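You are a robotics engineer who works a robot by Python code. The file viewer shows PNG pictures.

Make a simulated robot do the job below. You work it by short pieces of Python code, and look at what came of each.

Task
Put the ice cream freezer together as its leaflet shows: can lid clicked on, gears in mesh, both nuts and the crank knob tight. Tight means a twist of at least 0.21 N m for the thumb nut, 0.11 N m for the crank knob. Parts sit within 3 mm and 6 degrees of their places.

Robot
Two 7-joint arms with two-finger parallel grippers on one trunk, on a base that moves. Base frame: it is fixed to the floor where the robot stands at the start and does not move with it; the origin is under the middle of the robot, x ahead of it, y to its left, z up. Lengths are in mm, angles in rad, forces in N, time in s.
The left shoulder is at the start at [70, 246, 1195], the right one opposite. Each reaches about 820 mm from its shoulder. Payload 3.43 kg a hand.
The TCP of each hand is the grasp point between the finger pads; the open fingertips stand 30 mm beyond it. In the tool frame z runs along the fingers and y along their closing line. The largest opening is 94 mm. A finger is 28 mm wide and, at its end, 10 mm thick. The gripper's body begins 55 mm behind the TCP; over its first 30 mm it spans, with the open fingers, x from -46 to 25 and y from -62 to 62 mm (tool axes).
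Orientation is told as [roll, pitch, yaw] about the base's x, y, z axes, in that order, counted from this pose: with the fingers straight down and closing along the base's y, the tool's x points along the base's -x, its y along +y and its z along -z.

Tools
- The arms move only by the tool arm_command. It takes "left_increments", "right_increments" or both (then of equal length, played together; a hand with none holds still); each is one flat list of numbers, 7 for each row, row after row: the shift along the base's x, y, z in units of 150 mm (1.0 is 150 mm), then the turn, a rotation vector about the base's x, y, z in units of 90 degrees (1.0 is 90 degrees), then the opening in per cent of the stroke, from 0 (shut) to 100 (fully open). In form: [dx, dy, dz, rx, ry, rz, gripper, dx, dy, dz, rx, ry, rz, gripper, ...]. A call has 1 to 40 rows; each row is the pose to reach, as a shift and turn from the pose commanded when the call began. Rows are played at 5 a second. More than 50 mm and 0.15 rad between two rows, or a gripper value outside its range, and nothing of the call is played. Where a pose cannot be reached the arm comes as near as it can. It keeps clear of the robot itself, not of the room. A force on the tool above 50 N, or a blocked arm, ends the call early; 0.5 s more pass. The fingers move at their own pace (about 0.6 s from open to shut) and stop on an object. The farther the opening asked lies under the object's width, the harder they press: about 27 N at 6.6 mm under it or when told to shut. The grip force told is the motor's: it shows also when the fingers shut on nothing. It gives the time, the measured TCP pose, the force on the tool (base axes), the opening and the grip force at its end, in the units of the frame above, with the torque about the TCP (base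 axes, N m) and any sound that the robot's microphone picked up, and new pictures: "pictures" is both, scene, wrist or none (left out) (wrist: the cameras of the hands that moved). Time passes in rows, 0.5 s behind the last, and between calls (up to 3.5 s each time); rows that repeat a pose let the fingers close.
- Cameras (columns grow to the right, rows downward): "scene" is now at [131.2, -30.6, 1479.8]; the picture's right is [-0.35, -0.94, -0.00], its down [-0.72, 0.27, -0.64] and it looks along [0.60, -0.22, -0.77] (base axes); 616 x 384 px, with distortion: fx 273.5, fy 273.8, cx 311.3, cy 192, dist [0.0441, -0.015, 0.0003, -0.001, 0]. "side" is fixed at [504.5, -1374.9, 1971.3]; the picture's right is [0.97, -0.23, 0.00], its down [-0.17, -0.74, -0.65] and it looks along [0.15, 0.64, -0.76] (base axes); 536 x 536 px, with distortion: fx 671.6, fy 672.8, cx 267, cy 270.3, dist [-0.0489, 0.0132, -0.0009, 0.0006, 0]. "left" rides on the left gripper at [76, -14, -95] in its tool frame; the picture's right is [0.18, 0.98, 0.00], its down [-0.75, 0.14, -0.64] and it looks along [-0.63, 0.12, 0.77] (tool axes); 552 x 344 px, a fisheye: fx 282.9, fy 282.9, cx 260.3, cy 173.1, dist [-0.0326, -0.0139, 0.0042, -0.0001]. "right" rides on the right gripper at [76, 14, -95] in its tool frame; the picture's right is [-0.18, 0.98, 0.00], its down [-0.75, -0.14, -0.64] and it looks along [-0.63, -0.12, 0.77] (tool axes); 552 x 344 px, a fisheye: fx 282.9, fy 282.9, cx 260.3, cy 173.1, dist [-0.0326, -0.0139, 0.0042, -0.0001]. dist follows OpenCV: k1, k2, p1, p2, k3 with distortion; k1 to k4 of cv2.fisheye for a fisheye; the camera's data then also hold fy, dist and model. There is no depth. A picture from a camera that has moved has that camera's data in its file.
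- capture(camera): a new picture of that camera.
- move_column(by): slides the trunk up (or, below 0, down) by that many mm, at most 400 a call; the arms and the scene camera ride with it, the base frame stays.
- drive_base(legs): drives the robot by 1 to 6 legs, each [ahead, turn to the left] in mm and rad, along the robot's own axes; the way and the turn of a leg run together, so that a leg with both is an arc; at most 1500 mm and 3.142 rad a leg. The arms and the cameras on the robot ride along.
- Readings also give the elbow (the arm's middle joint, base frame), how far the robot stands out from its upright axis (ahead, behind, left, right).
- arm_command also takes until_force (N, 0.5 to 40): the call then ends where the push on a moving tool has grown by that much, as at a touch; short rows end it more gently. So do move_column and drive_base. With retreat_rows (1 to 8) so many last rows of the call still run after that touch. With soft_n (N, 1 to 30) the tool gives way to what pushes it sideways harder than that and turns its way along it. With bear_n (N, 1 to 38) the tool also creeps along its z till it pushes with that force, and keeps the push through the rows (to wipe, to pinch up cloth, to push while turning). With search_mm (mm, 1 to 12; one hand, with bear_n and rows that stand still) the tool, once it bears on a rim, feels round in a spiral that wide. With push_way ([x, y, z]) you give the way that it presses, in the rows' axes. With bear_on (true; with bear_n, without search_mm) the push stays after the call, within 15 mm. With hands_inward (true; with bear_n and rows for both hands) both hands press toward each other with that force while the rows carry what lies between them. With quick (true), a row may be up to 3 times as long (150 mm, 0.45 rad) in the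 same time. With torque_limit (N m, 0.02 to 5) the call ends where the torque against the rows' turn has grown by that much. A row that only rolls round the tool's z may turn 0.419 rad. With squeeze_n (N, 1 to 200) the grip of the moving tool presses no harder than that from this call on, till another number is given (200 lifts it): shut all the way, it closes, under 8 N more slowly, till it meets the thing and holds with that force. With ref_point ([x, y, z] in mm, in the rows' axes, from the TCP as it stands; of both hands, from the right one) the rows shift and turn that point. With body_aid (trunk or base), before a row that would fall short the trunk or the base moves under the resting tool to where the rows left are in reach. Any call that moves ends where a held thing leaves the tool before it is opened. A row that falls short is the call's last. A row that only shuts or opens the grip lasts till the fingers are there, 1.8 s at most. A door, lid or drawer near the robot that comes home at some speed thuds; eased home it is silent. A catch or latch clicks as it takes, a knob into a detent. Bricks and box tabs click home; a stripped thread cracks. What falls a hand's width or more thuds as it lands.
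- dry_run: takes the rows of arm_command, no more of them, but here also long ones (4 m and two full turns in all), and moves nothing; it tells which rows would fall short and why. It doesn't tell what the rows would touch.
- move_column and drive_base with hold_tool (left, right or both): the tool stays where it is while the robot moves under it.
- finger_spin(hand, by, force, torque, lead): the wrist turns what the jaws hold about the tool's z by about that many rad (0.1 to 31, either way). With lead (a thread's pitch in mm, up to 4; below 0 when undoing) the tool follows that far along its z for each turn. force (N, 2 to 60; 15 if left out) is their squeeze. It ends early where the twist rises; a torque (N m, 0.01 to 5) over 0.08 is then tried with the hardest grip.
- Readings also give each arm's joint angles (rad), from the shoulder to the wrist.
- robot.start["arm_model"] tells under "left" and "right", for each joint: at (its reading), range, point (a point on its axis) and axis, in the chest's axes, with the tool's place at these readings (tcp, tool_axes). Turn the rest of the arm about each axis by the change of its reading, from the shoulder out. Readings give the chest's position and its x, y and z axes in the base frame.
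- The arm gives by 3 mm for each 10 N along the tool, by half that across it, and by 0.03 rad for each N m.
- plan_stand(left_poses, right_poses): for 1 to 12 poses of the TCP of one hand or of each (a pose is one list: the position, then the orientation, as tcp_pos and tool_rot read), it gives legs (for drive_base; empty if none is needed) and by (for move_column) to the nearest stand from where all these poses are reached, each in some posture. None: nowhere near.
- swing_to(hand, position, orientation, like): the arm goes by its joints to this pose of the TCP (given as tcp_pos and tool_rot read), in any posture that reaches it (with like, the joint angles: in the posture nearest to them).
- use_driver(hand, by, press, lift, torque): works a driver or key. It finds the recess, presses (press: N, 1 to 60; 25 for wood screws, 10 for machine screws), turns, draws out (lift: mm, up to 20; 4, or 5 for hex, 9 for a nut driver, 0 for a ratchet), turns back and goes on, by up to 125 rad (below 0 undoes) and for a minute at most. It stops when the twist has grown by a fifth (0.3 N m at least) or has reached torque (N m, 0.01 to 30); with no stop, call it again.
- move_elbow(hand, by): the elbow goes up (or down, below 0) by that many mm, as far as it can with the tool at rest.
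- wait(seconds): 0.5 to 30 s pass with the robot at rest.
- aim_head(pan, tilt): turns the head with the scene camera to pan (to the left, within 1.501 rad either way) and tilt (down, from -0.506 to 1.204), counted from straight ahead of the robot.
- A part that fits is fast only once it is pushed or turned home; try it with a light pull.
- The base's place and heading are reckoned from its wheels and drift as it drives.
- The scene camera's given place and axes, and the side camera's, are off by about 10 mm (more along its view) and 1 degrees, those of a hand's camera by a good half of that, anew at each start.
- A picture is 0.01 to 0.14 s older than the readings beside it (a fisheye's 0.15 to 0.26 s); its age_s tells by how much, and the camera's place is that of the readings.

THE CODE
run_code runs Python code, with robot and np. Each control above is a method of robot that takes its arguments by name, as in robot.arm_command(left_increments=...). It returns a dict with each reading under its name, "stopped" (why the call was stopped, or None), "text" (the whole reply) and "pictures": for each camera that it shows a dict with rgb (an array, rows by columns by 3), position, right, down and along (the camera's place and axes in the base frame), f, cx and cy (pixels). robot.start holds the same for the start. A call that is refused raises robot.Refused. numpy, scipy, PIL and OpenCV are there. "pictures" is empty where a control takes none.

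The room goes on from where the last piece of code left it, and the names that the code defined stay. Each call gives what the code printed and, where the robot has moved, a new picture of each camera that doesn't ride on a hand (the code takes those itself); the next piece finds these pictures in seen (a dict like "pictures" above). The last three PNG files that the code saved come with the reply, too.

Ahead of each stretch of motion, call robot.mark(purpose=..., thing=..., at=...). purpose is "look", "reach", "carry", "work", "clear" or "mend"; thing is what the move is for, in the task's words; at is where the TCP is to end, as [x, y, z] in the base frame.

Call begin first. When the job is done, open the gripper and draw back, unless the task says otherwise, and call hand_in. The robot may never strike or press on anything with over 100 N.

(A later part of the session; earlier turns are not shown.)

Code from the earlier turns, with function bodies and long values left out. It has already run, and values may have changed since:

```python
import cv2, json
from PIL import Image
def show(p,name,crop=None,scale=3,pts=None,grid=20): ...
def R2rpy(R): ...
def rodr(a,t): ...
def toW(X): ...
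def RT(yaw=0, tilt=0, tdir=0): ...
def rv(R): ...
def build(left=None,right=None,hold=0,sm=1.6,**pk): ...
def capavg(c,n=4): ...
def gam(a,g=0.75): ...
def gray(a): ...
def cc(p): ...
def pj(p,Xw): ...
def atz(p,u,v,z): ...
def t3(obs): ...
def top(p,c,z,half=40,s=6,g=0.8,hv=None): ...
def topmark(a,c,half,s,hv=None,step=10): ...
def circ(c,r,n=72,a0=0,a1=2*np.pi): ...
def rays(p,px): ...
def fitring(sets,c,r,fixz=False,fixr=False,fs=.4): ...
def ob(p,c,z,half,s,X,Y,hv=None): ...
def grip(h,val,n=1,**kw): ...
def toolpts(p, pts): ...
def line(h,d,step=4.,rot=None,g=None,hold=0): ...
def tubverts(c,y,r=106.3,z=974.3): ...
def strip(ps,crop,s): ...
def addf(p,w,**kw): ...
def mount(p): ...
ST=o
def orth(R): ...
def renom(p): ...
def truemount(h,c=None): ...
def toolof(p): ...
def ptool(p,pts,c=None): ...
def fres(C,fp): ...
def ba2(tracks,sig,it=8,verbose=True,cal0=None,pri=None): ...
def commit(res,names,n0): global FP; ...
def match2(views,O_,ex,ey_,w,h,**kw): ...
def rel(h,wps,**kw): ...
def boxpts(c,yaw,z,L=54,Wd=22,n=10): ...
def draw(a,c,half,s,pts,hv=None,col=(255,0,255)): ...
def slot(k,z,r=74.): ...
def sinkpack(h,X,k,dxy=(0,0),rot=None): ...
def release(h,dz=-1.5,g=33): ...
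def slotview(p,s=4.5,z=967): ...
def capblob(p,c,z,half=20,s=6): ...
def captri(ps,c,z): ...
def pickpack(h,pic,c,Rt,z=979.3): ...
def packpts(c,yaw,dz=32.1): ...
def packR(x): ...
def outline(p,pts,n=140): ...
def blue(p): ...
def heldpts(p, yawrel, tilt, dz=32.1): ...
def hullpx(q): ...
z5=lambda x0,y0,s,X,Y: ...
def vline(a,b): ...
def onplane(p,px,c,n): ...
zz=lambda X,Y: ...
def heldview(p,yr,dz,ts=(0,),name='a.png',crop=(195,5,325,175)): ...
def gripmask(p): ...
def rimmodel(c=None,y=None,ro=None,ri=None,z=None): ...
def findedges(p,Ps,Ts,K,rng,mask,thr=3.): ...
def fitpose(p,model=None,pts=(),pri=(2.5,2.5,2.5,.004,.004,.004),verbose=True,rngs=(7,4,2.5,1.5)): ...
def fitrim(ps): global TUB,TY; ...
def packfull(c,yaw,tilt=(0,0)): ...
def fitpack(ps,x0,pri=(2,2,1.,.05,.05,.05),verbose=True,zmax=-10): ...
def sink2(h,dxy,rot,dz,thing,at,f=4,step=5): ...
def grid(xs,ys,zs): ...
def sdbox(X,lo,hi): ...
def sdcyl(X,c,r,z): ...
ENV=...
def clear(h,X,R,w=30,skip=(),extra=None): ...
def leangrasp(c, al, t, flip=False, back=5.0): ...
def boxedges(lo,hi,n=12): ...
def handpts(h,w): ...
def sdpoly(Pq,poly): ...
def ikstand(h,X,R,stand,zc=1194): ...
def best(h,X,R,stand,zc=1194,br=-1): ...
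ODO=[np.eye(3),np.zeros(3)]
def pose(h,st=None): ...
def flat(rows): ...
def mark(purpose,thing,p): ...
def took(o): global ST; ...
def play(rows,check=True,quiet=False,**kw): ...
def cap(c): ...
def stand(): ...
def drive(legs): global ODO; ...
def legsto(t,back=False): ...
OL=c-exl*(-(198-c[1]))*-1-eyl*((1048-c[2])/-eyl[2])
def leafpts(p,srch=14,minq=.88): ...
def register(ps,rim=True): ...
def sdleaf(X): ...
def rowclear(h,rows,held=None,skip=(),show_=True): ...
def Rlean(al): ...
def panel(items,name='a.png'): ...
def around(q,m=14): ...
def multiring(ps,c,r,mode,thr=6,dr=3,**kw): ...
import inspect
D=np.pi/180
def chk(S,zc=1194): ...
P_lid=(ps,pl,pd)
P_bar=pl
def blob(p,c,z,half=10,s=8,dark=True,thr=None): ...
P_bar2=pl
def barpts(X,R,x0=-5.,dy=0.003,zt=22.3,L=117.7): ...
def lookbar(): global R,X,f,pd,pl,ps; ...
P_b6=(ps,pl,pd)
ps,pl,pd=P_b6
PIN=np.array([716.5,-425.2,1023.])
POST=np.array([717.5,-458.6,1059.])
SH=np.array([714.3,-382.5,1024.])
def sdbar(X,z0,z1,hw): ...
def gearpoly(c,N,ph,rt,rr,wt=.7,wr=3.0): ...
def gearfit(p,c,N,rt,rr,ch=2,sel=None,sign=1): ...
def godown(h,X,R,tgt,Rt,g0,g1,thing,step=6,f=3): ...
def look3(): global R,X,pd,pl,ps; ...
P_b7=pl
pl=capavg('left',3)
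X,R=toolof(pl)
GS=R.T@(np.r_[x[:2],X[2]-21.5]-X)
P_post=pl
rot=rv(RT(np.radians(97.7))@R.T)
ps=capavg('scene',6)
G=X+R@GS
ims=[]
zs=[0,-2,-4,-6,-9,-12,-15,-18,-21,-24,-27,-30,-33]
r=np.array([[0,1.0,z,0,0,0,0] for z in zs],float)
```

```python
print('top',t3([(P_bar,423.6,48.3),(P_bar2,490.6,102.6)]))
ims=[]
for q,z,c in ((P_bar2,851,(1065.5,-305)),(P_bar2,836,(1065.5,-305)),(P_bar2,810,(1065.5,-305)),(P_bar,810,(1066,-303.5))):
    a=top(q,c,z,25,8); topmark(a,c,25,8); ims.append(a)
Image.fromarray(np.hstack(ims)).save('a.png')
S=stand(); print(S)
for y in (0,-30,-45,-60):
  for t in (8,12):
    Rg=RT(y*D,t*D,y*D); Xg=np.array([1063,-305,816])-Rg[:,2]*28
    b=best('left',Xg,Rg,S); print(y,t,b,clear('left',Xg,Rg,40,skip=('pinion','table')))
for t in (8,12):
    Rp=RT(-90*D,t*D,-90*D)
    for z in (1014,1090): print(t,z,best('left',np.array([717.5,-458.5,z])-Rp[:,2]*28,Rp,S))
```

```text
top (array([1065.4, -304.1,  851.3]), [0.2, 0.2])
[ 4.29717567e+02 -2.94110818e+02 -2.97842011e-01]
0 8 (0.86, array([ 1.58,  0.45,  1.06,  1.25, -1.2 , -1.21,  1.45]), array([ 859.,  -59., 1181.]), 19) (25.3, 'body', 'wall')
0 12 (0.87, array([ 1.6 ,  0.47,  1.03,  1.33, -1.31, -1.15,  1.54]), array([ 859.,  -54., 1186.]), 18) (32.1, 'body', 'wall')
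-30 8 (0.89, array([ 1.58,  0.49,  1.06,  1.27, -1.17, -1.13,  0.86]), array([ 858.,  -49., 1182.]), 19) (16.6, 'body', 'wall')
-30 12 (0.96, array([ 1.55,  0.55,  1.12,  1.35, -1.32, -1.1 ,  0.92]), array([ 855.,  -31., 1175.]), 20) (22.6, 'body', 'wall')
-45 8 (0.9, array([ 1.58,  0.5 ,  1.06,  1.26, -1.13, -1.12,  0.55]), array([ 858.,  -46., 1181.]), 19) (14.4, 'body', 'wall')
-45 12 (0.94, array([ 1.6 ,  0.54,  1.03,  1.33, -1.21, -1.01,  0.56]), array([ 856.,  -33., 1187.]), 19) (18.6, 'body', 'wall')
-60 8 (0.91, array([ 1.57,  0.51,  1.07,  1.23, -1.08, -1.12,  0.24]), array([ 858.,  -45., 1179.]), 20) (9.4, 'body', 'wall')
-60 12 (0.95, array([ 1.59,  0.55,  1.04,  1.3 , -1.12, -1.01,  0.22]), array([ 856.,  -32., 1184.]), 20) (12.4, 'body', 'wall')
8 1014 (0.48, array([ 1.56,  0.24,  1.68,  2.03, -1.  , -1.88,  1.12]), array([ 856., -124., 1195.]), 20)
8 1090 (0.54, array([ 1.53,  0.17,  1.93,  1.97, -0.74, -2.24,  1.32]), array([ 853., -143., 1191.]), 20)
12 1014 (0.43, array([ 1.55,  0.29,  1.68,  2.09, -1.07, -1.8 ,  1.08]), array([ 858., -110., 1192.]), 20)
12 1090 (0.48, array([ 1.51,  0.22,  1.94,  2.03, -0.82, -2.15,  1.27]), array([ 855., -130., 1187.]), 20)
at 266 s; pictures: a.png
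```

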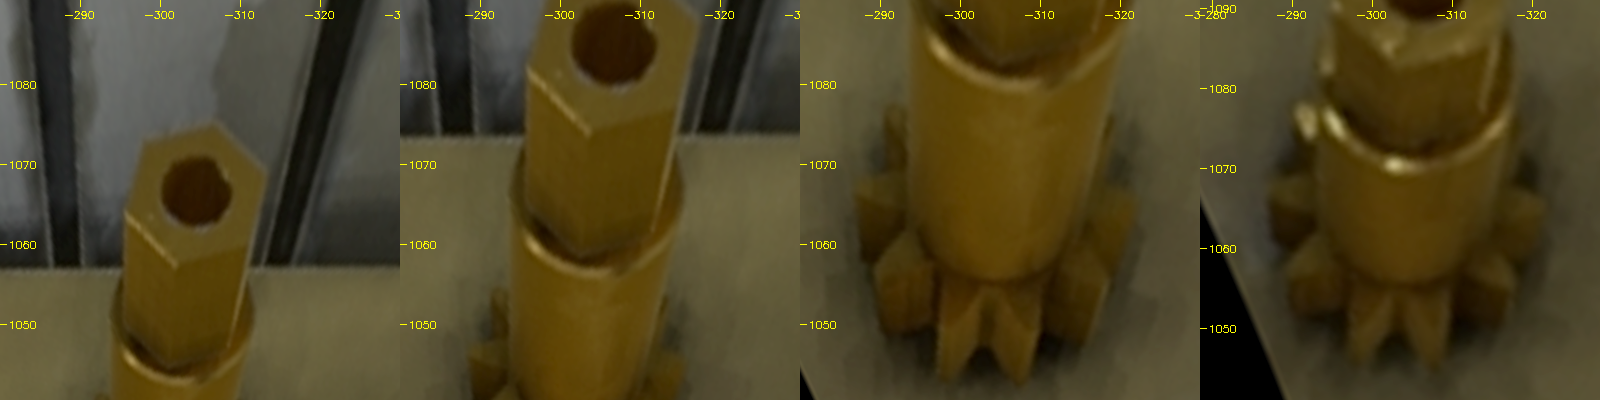

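```python
mark('clear','small gear',(718,-425,1088))
r=np.array([[0,0,-1,0,0,0,0],[0,0,-1,0,0,0,50],[0,0,-1,0,0,0,52]]+[[0,0,z,0,0,0,52] for z in (10,30,48,58)],float)
o=play({'left':r},quiet=True)
pl=capavg('left',3); fitpose(pl,pri=(1.5,1.5,1.5,.002,.002,.002)); P_b8=pl
xb=gearfit(pl,(714,-382.5,1008.5),16,27,20.5,ch=0); xs=gearfit(pl,(716,-424.5,1008.5),12,21,14.5,ch=0)
show(dict(rgb=gam(pl['rgb'])),'a.png',(170,0,350,200),5,pts=pj(pl,np.vstack([gearpoly((xb[0],xb[1],1008.5),16,xb[2],27*xb[3],20.5*xb[3]),gearpoly((xs[0],xs[1],1008.5),12,xs[2],21*xs[3],14.5*xs[3])])))
ENV['sg']=lambda X:sdcyl(X,PIN,21,1009)
Rg=RT(-30*D,8*D,-30*D); Xg=np.array([1065.4,-304.3,826.5])-19*Rg[:,2]
rows=build(left=[((780,-425,1095),RT(-225*D),50),((870,-420,1060),RT(-160*D),48),((950,-390,985),RT(-95*D),46),((1020,-335,925),RT(-45*D,6*D,-45*D),44),(Xg+[0,0,52],Rg,44,20)])
rowclear('left',rows); play(rows,check='only');
```

```text
left 154 n 97 med 0.11 extra [ 2.6 -0.9  1.6] [-0.0001 -0.     -0.008 ] tool [ 714.9 -425.4 1088.3] shift [-2.5 -0.6 -1.8] [0.005 0.004 1.702]
gear [ 713.63 -381.18] tooth deg 22.3 scale 0.996 score 48.4
gear [ 715.74 -423.17] tooth deg 22.7 scale 1.002 score 54.5
clear [20, 10, 5, 17, 27, 36, 47, 60, 70, 66, 62, 58, 56, 53, 50, 49, 52, 58, 66, 75, 77, 69, 62, 55, 52, 51, 49, 45, 34, 25, 17, 13] worst (4.6, 'finger', 'pins') row 2
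32 every row is in reach
at 268 s; pictures: scene, side, a.png
```

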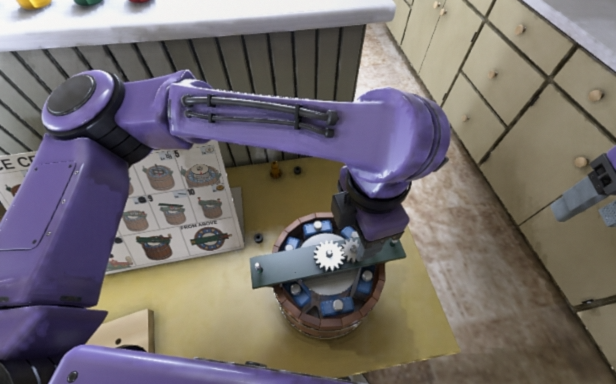

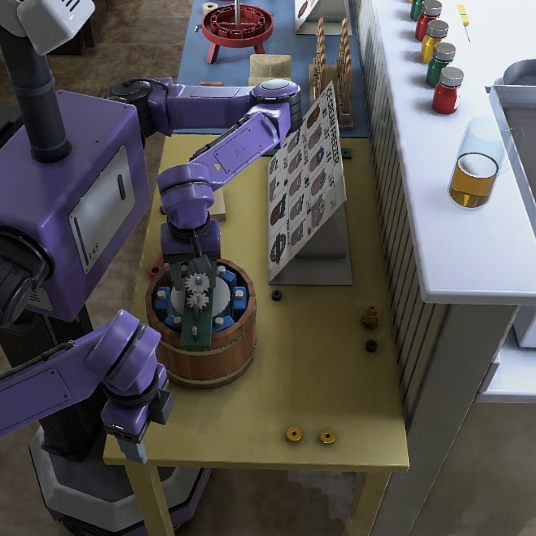

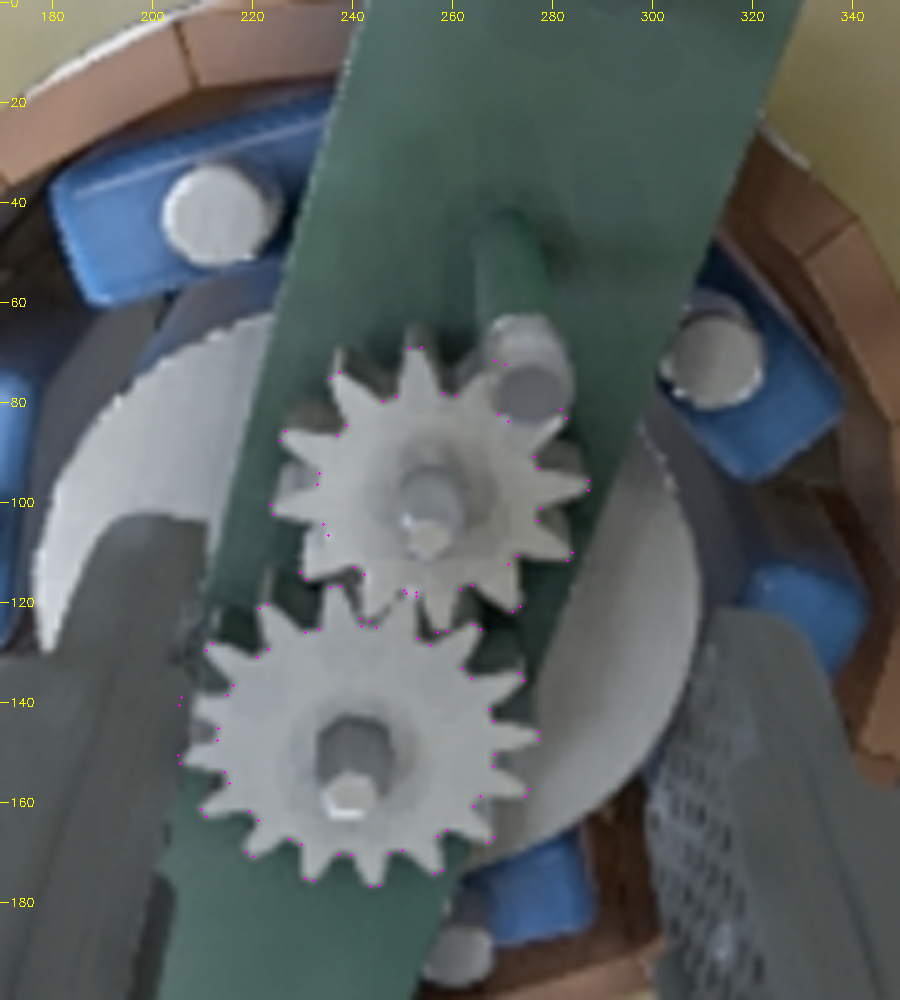

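```python
rows=build(left=[((735,-422,1106),RT(-250*D),52),((790,-420,1102),RT(-222*D),50),((870,-420,1060),RT(-160*D),48),((950,-390,985),RT(-95*D),46),((1020,-335,925),RT(-45*D,6*D,-45*D),44),(Xg+[0,0,52],Rg,44,20)])
rowclear('left',rows)
mark('reach','pinion',Xg)
o=play(rows)
pl=capavg('left',3); X,R=toolof(pl); print(X,R2rpy(R)); P_pi=pl
b,dd=blob(pl,(1065.4,-304.3),851,7); print(b,dd)
ims=[]
for z in (851,810):
    a=top(pl,b,z,25,10); topmark(a,b,25,10); ims.append(a)
Image.fromarray(np.hstack(ims)).save('b.png')
show(dict(rgb=gam(pl['rgb'])),'a.png',None,2)
```

```text
clear [21, 17, 16, 24, 35, 44, 54, 65, 75, 70, 65, 60, 57, 53, 50, 49, 52, 58, 66, 75, 77, 69, 62, 55, 52, 51, 49, 45, 34, 25, 17, 13] worst (13.2, 'body', 'wall') row 31
t=275 stopped=None
 left p=[1065.  -304.6  895.7] rpy=[-0.    -0.139 -0.521] F=[-0.3 -0.4  0.4] T=[-0.04  0.02 -0.03] w=41.9 gf=0.0 q=[ 1.84  0.45  0.86  1.34 -0.92 -1.12  0.81]
 left joints allow a turn about the tool's z of: [4.014, -3.142]
[1064.55632668 -304.94509088  896.18540312] [ 3.58035025e-04 -1.39409888e-01 -5.20095176e-01]
[1067.13 -304.71  851.  ] 8.32
at 275 s; pictures: scene, side, b.png, a.png
```

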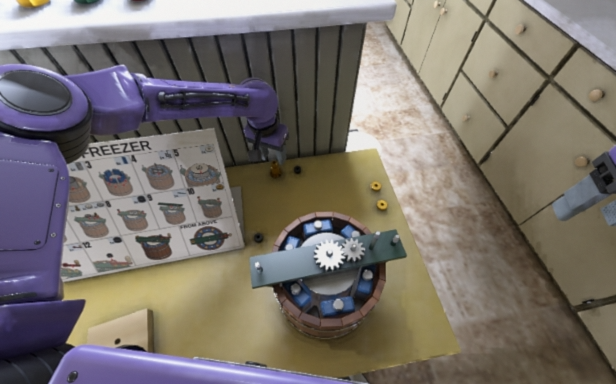

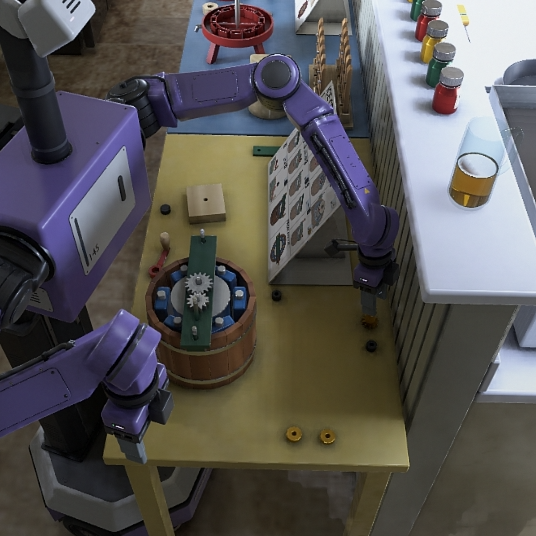

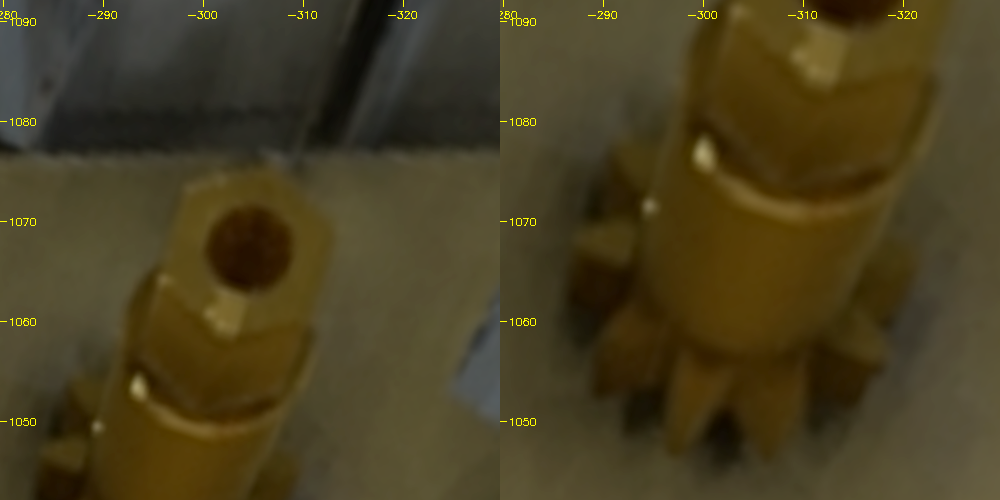

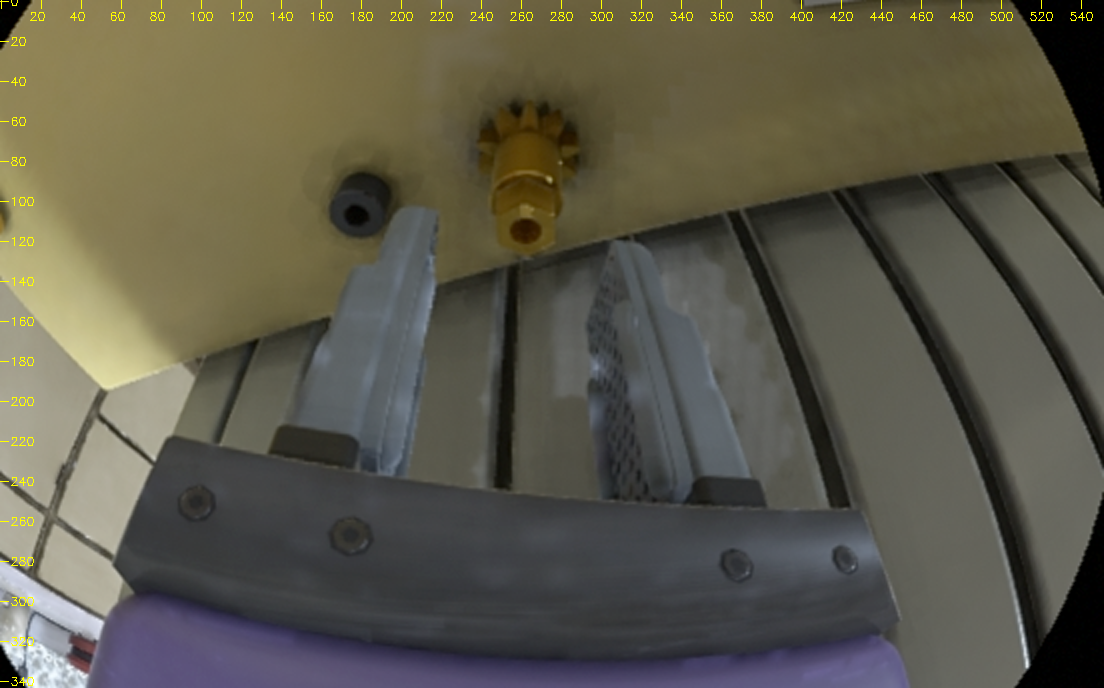

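```python
Xg=np.array([1066.9,-304.5,827.5])-19*Rg[:,2]
o=godown('left',X,R,Xg,Rg,44,36,'pinion')
pl=capavg('left',2); X,R=toolof(pl); b,dd=blob(pl,(1066.9,-304.5),851,7)
e=R.T@(b-X); print('before closing',b,dd,e.round(2))
d=R@np.array([0,e[1],0])
o=play({'left':np.array([[d[0],d[1],0,0,0,0,0]]*3,float)},check=False)
pl=capavg('left',4); X,R=toolof(pl); P_pi2=pl; b,dd=blob(pl,(1066.9,-304.5),851,7); print(b,dd,(R.T@(b-X)).round(2),X,R2rpy(R))
ims=[]
for z in (851,837,810):
    a=top(pl,b,z,25,10); topmark(a,b,25,10); ims.append(a)
Image.fromarray(np.hstack(ims)).save('b.png')
show(dict(rgb=gam(pl['rgb'])),'a.png',(170,60,350,240),5)
```

```text
move [  0.1   1.8 -49.9] [-0.    -0.    -0.004]
t=277 stopped=None
 left p=[1066.9 -303.5  850.6] rpy=[ 0.002 -0.141 -0.529] F=[-0.7 -0.1 -0.9] T=[ 0.03 -0.02 -0.04] w=34.0 gf=0.0 q=[ 1.74  0.42  0.85  1.26 -0.98 -1.04  0.77]
 left joints allow a turn about the tool's z of: [3.84, -3.316] | the left forearm leant on something, up to 14 N
before closing [1067.2  -304.99  851.  ] 8.47 [-1.91  0.05 -0.02]
t=278 stopped=None
 left p=[1066.8 -303.6  850.7] rpy=[ 0.002 -0.143 -0.531] F=[0.  1.6 1.4] T=[ 0.04  0.05 -0.03] w=21.3 gf=27.2 q=[ 1.74  0.43  0.85  1.27 -0.98 -1.04  0.77]
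 left joints allow a turn about the tool's z of: [3.84, -3.316] | the left forearm leant on something, up to 13 N | left_mean force: [0.11, 0.98, 1.52] | right_mean force: [0.01, 0.18, 0.19]
[1066.99 -305.12  851.  ] 8.51 [-1.78 -0.02  0.01] [1065.48261329 -304.21225501  850.75360876] [ 0.00240737 -0.14369343 -0.53133698]
at 278 s; pictures: scene, side, b.png, a.png
```

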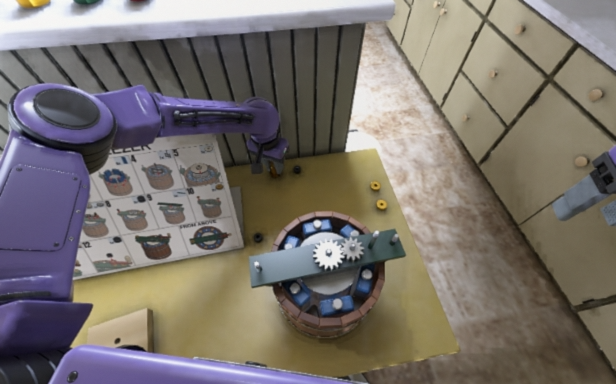

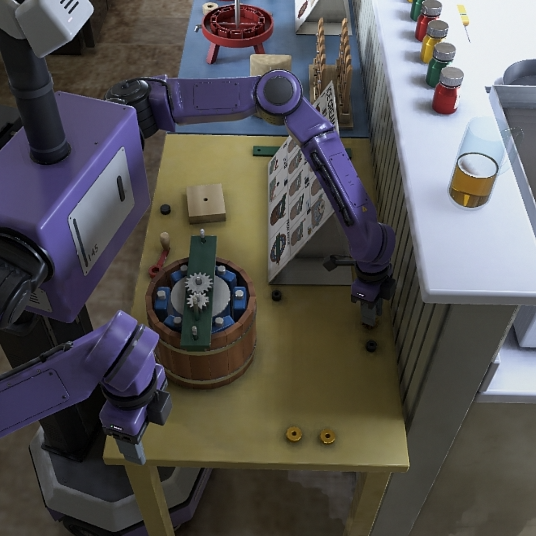

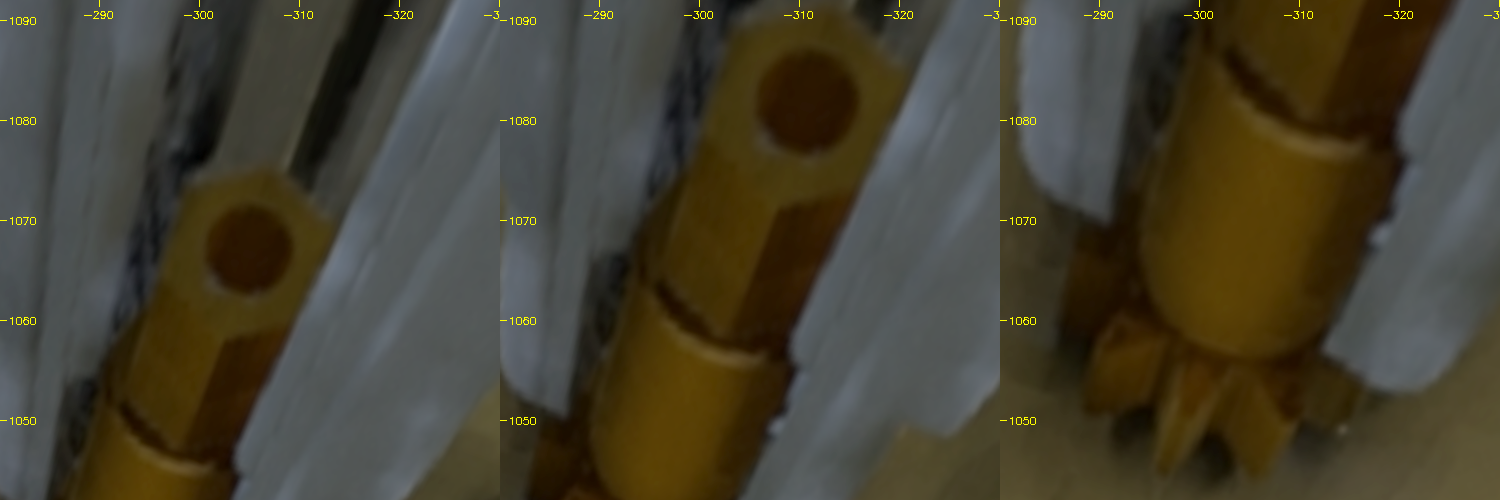

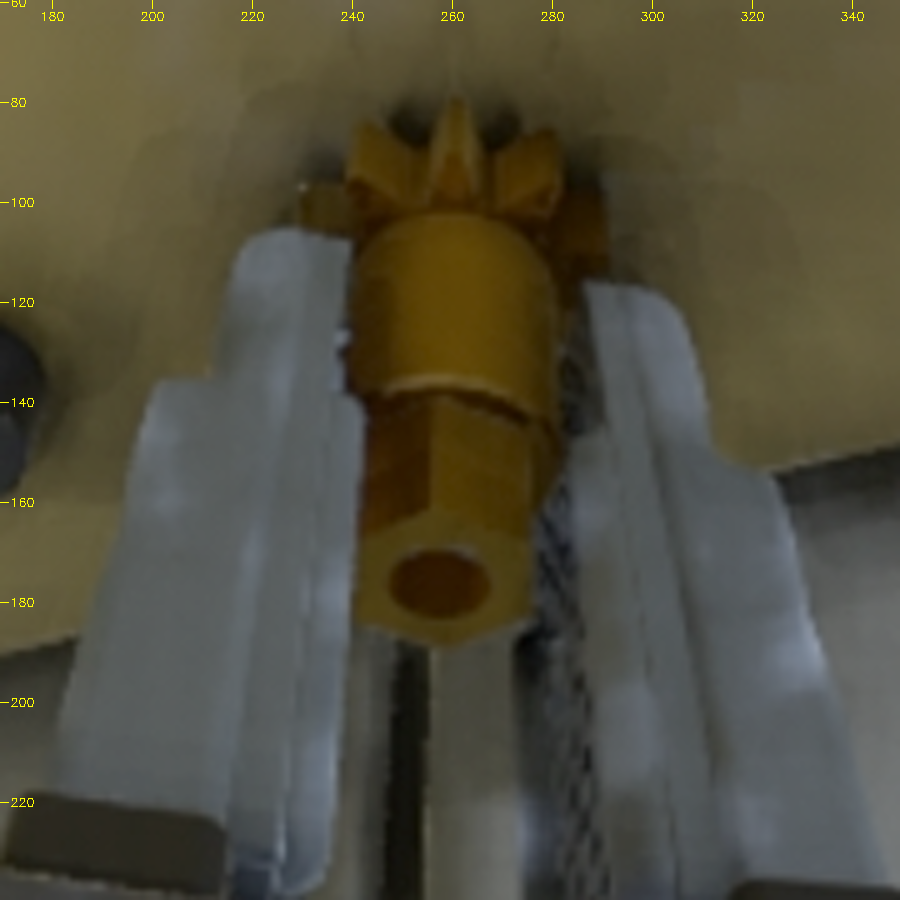

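```python
Rgrasp=R.copy(); Xgrasp=X.copy(); PB=R.T@(np.array([b[0],b[1],800.])-X); PAX=R.T@np.array([0,0,1.])
el=toW(ODO[0]@np.array(ST['left_elbow'])+ODO[1]); wr=X-192*R[:,2]; print('elbow',el.round(),'wrist',wr.round())
def segd(Pp,a,b):
    t=np.clip(((Pp-a)@(b-a))/((b-a)@(b-a)),0,1); return np.linalg.norm(Pp-(a+t[...,None]*(b-a)),axis=-1)
ss=np.linspace(0,1,60)[:,None]; print('forearm axis to leaflet',sdleaf(el+(wr-el)*ss).min())
mark('carry','pinion',(717,-455,1045))
o=play(rel('left',[((0,0,25),None,0,14),((-12,-12,62),None,0,20)]))
ps=capavg('scene',3); pd=cap('side'); lp=leafpts(ps)
fitpose(ps,pri=(.7,.7,.7,.001,.001,.001))
e=np.array([pj(ps,a)[0]-b_ for a,b_ in lp]); print(len(lp),e.mean(0),np.abs(e).max(0))
for px in [(261,79),(243,84),(279,86)]:
    q=atz(P_pi2,*px,800); print(q.round(1),np.degrees(np.arctan2(q[1]-b[1],q[0]-b[0])).round(1),np.hypot(*(q[:2]-b[:2])).round(1))
```

```text
elbow [ 858.  -64. 1204.] wrist [1042. -291. 1041.]
forearm axis to leaflet 29.205597194047428
t=280 stopped=None
 left p=[1052.2 -313.2  910.2] rpy=[ 0.002 -0.141 -0.527] F=[ 0.1  1.4 -2.1] T=[-0.01  0.04  0.  ] w=21.3 gf=26.7 q=[ 1.88  0.45  0.87  1.4  -0.92 -1.14  0.86]
 left joints allow a turn about the tool's z of: [4.014, -3.142] | the left forearm leant on something, up to 12 N
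scene 158 n 157 med 0.1 extra [-0.3  0.4  0.1] [ 0.0004  0.0003 -0.0004] 
129 [ 1.07195633 -0.0814215 ] [2.53764056 0.42691737]
[1049.6 -298.1  800. ] 158.2 18.7
[1049.3 -308.1  800. ] -170.4 17.9
[1056.7 -290.6  800. ] 125.4 17.8
at 280 s; pictures: scene, side
```

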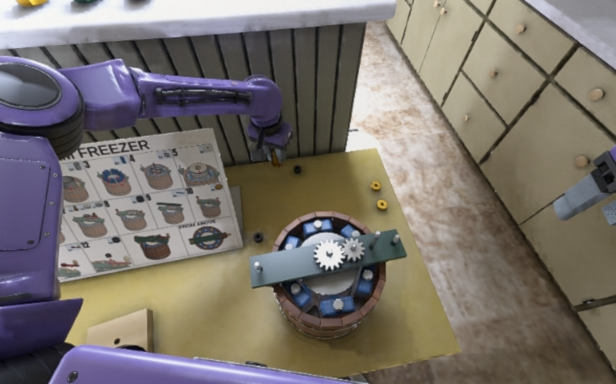

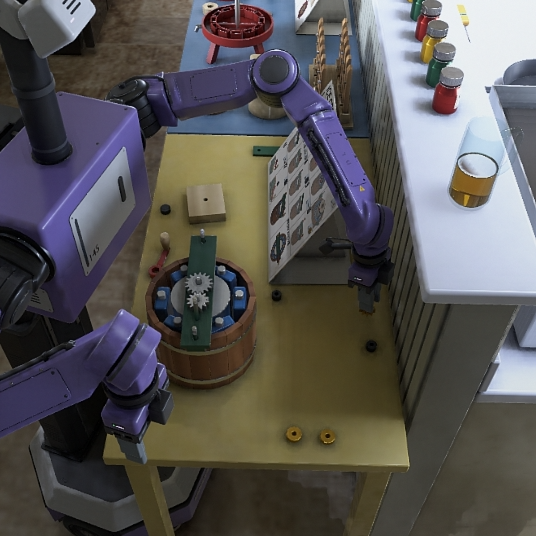

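```python
pd=capavg('side',4); old=P_lid[2]
def shift(a,b,box):
    x0,y0,x1,y1=box; A=gray(a['rgb'])[y0:y1,x0:x1].astype(np.float32); B=gray(b['rgb'])[y0:y1,x0:x1].astype(np.float32)
    w=np.eye(2,3,dtype=np.float32); cc_,w=cv2.findTransformECC(A,B,w,cv2.MOTION_TRANSLATION); return w[:,2].round(2),round(cc_,3)
for nm,box in (('leaf lower right',(262,235,300,292)),('leaf mid',(270,170,300,235)),('tub',(170,350,250,392)),('nuts',(280,420,340,450)),('topbar',(245,140,275,162))): print(nm,shift(old,pd,box))
for k in range(1):
    e=np.array([np.r_[a,pj(ps,a)[0]-b_] for a,b_ in lp]); print(e[::10].round(1))
panel([(old,(250,70,370,300),4,None),(pd,(250,70,370,300),4,None)],'a.png')
print(stand())
```

```text
leaf lower right (array([ 0.1 , -0.65], dtype=float32), 0.975)
leaf mid (array([ 0.07, -0.59], dtype=float32), 0.994)
tub (array([-0.05,  0.02], dtype=float32), 0.999)
nuts (array([-0.02, -0.  ], dtype=float32), 0.996)
topbar (array([-0.07, -0.04], dtype=float32), 0.996)
[[ 8.715e+02  1.207e+02  8.736e+02  1.100e+00 -2.000e-01]
 [ 8.729e+02 -4.270e+01  8.678e+02  1.000e+00 -0.000e+00]
 [ 8.667e+02  5.000e-01  8.592e+02  9.000e-01 -1.000e-01]
 [ 9.181e+02  8.600e+01  9.527e+02  1.100e+00 -2.000e-01]
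 [ 8.426e+02 -8.200e+00  8.170e+02 -2.500e+00  1.000e-01]
 [ 8.343e+02  1.603e+02  8.112e+02  1.100e+00 -3.000e-01]
 [ 9.235e+02  4.080e+01  9.596e+02  1.100e+00 -1.000e-01]
 [ 9.455e+02  6.280e+01  9.989e+02  1.300e+00 -0.000e+00]
 [ 9.029e+02  6.090e+01  9.250e+02  1.100e+00 -1.000e-01]
 [ 8.762e+02  1.740e+01  8.765e+02  1.400e+00 -1.000e-01]
 [ 8.518e+02  8.610e+01  8.378e+02  1.100e+00 -2.000e-01]
 [ 8.818e+02 -1.184e+02  8.794e+02  1.000e+00  1.000e-01]
 [ 9.474e+02  7.500e+00  9.995e+02  1.300e+00 -0.000e+00]]
[ 4.28363826e+02 -2.94870678e+02 -2.97979493e-01]
at 280 s; pictures: a.png
```

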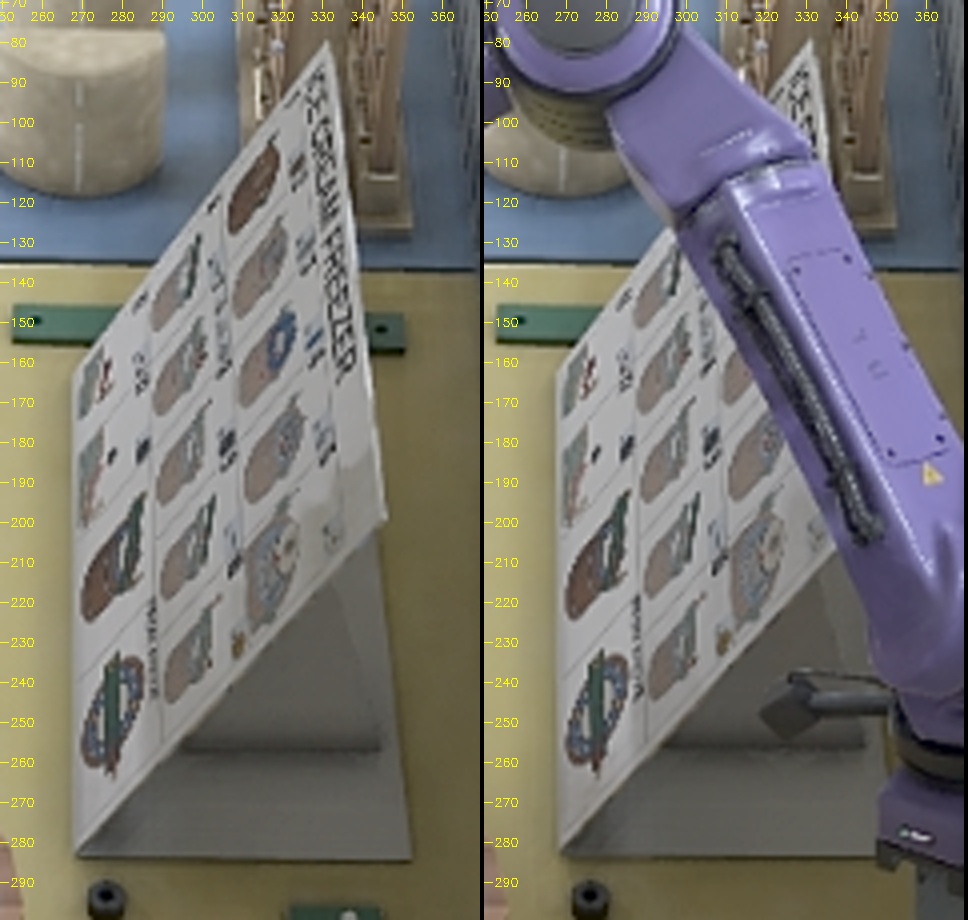

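```python
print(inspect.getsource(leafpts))
ims=[]
for q in (P_lid[0],P_lid[1],P_lid[2],P_b6[1],P_b7):
    c=(590,-150); a=top(q,c,811,35,5,hv=65); topmark(a,c,35,5,hv=65); ims.append(a)
ims.append(0*ims[0])
Image.fromarray(np.vstack([np.hstack(ims[:2]),np.hstack(ims[2:4]),np.hstack(ims[4:])])).save('a.png')
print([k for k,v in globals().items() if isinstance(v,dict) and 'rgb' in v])
```

```text
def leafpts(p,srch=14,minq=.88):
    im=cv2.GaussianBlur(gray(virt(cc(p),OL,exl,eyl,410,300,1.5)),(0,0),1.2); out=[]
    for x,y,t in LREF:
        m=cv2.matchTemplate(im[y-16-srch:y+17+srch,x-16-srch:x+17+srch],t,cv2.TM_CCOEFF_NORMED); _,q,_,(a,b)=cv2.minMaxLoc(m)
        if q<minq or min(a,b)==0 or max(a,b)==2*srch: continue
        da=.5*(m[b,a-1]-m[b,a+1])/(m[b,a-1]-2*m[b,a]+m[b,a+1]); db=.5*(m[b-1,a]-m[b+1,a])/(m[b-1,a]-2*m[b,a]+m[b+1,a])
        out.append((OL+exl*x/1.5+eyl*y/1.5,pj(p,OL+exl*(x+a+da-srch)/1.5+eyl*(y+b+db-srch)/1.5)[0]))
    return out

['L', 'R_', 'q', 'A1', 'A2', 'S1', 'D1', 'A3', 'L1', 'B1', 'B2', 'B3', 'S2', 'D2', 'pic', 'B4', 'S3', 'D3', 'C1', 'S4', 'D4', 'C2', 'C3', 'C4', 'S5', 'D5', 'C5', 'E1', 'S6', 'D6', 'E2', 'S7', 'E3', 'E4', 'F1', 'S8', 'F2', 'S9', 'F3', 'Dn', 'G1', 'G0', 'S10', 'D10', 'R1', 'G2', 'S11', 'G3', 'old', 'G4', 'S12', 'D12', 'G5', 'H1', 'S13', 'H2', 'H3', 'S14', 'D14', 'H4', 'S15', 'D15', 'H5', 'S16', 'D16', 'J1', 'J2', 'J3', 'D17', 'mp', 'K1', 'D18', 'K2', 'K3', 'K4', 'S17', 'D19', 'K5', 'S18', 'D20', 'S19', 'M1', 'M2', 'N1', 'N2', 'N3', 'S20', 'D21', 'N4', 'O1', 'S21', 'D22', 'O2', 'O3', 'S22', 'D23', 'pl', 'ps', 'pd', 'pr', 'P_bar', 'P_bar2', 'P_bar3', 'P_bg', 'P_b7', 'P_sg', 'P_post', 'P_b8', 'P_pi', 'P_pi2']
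at 280 s; pictures: a.png
```

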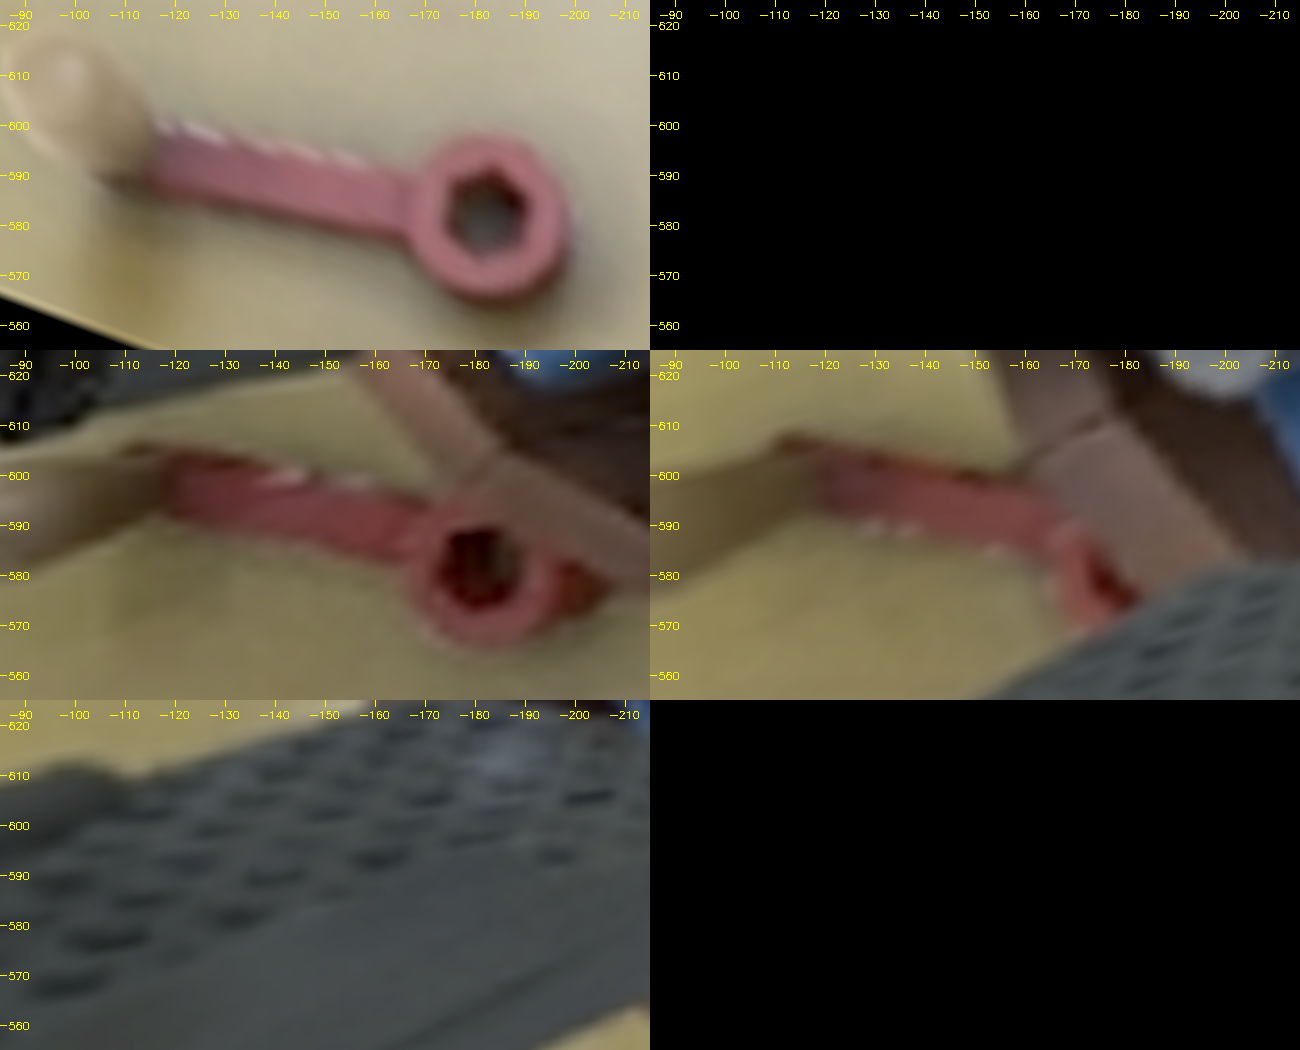

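```python
OL=OL+np.array([0,2.3,0]); lp=leafpts(ps); e=np.array([pj(ps,a)[0]-b_ for a,b_ in lp]); print(np.median(e,0))
Rz=lambda a:rodr(np.array([0,0,1.]),a)
Rp=Rz(-36.4*D)@Rgrasp
tg=np.array([717.5+1.8,-458.3,1070])-Rp@PB; print(tg)
held=np.vstack([PB+Rgrasp.T@c_ for z in (0,10) for c_ in circ((0,0,z),18,12)])
rows=build(left=[((1005,-355,950),None,0,34),((900,-420,1085),Rz(-20*D)@Rgrasp,0),((800,tg[1],1138),Rp,0,34),(tg+[0,0,12],Rp,0,22),(tg,Rp,0,8)])
rowclear('left',rows,held=held,skip=('pinion',))
mark('carry','pinion',tg-[0,0,72])
o=play(rows)
look3()
G=X+R@PB; AX=R@PAX; print('pinion base',G.round(1),'axis',AX.round(3))
xs=gearfit(pl,(716,-424.5,1008.5),12,21,14.5,ch=0)
pp=np.vstack([[PIN,SH,POST,G,G+51*AX],circ(G+10*AX,18,10,13.8*D,13.8*D+2*np.pi),circ(G,18,10,13.8*D,13.8*D+2*np.pi)])
panel([(pl,(170,10,350,220),4,pj(pl,pp)),(pd,(170,260,230,335),8,pj(pd,pp)),(ps,(350,200,420,270),8,pj(ps,pp))],'a.png')
```

```text
[-0.04049998  0.05865234]
[ 718.62538681 -456.67484995 1120.75360876]
clear [31, 48, 52, 63, 82, 96, 84, 80, 82, 89, 66, 46, 29, 23, 22, 17, 16] worst (15.8, 'held', 'pins') row 16
t=284 stopped=None
 left p=[ 719.1 -458.5 1119. ] rpy=[ 0.005 -0.141 -1.164] F=[-0.6  1.2 -0.9] T=[ 0.03  0.02 -0.01] w=21.3 gf=27.0 q=[ 2.4   0.19  1.32  1.94 -0.5  -1.38  1.08]
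 left joints allow a turn about the tool's z of: [5.061, -2.618]
scene 162 n 150 med 0.14 extra [-0.4  0.1  0.5] [ 0.0012  0.0003 -0.001 ] 
left 161 n 67 med 0.17 extra [ 0.6 -1.2 -2.3] [ 0.0002  0.0073 -0.0015] tool [ 716.4 -457.1 1119.5] shift [-1.6  1.9  0.7] [ 0.    -0.141 -1.17 ]
pinion base [ 716.9 -458.7 1068.8] axis [ 0.003 -0.001  1.   ]
gear [ 716.42 -424.5 ] tooth deg 22.9 scale 0.993 score 79.3
at 284 s; pictures: scene, side, a.png
```

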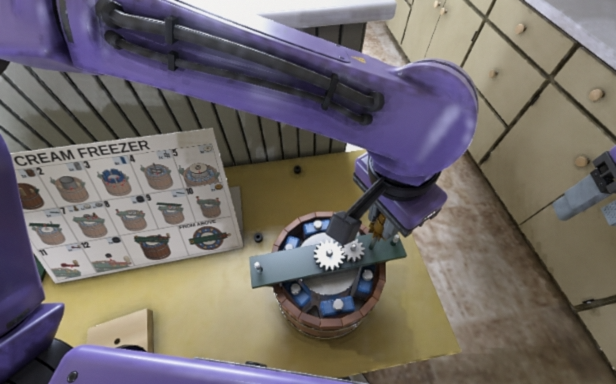

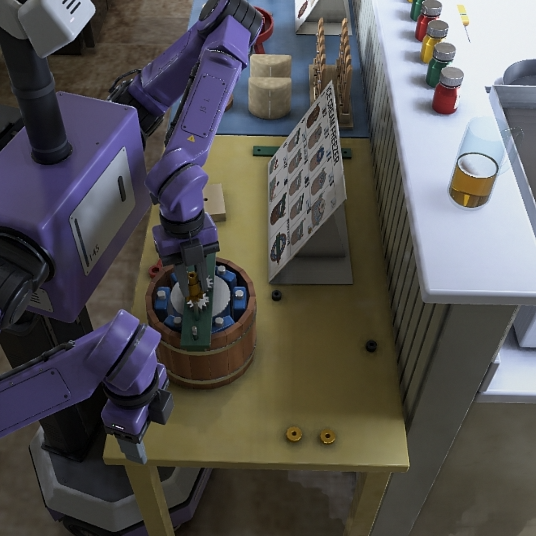

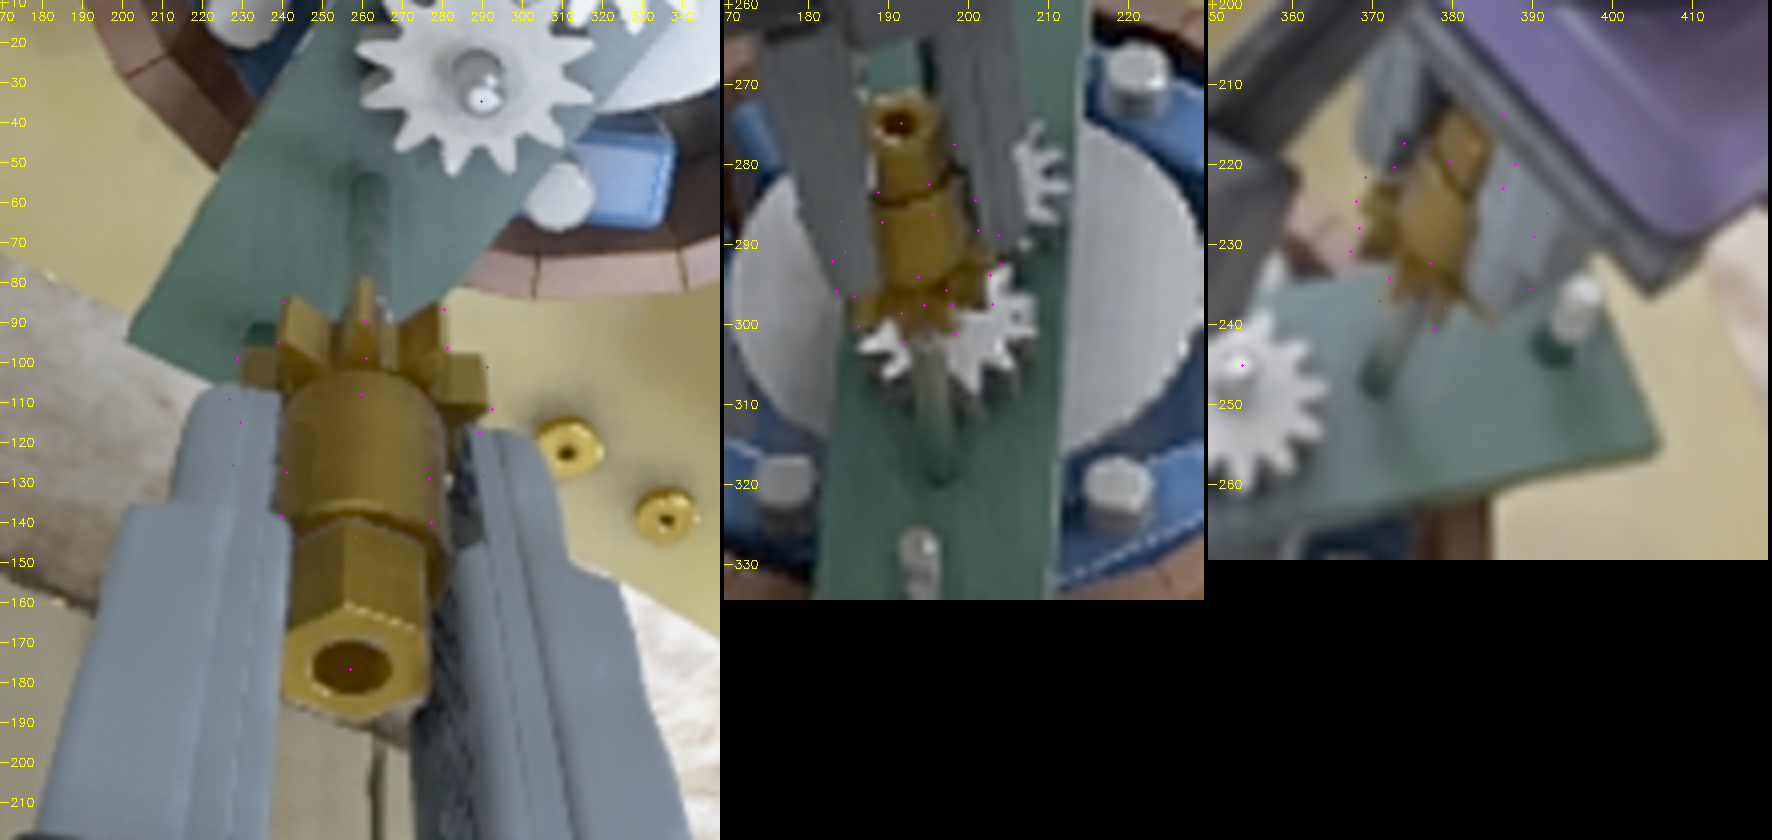

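```python
P_pi3=pl
mark('carry','pinion',tg-[0,0,72])
zs=[-2,-5,-8,-10,-12,-14,-17,-21,-26,-31,-36,-41,-46,-51,-56,-59,-62,-65,-68,-71,-74,-77]
r=np.array([[0.7,0.3,z,0,0,0,0] for z in zs],float)
o=play({'left':r},until_force=6)
def lookpin():
    global G,AX
    look3()
    G=X+R@PB; AX=R@PAX; print('pinion base',G.round(1),'axis',AX.round(3))
    xs=gearfit(pl,(716,-424.5,1008.5),12,21,14.5,ch=0)
    pp=np.vstack([[PIN,SH,POST,G,G+51*AX],circ(G+10*AX,18,10,13.8*D,13.8*D+2*np.pi),circ(G,18,10,13.8*D,13.8*D+2*np.pi)])
    panel([(pl,(170,10,350,220),4,pj(pl,pp)),(pd,(170,260,230,335),8,pj(pd,pp)),(ps,(350,200,420,270),8,pj(ps,pp))],'a.png')
lookpin()
```

```text
t=286 stopped=stopped in row 10 (left hand): the force on the tool changed by as much as was asked; the commanded pose now lies on the row's line, as far along as the tool got
 left p=[ 719.5 -457.8 1099.8] rpy=[ 0.003 -0.139 -1.164] F=[-0.3  0.3 -1. ] T=[ 0.   -0.04 -0.01] w=21.3 gf=27.2 q=[ 2.37  0.18  1.3   1.96 -0.56 -1.34  1.09]
 left joints allow a turn about the tool's z of: [5.061, -2.618] | stopped in row 10 (left hand): the force on the tool changed by as much as was asked; the commanded pose now lies on the row's line, as far along as the tool got
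scene 165 n 150 med 0.15 extra [-0.1  0.1  0.5] [ 0.0013  0.0005 -0.001 ] 
left 164 n 73 med 0.16 extra [-0.1 -0.8 -1.8] [ 0.0006  0.0037 -0.0018] tool [ 717.2 -456.9 1100.4] shift [-1.5  1.2  0.7] [ 1.000e-03 -1.390e-01 -1.168e+00]
pinion base [ 717.8 -458.4 1049.6] axis [ 0.003 -0.004  1.   ]
gear [ 716.35 -424.64] tooth deg 22.9 scale 0.991 score 81.2
at 286 s; pictures: scene, side, a.png
```

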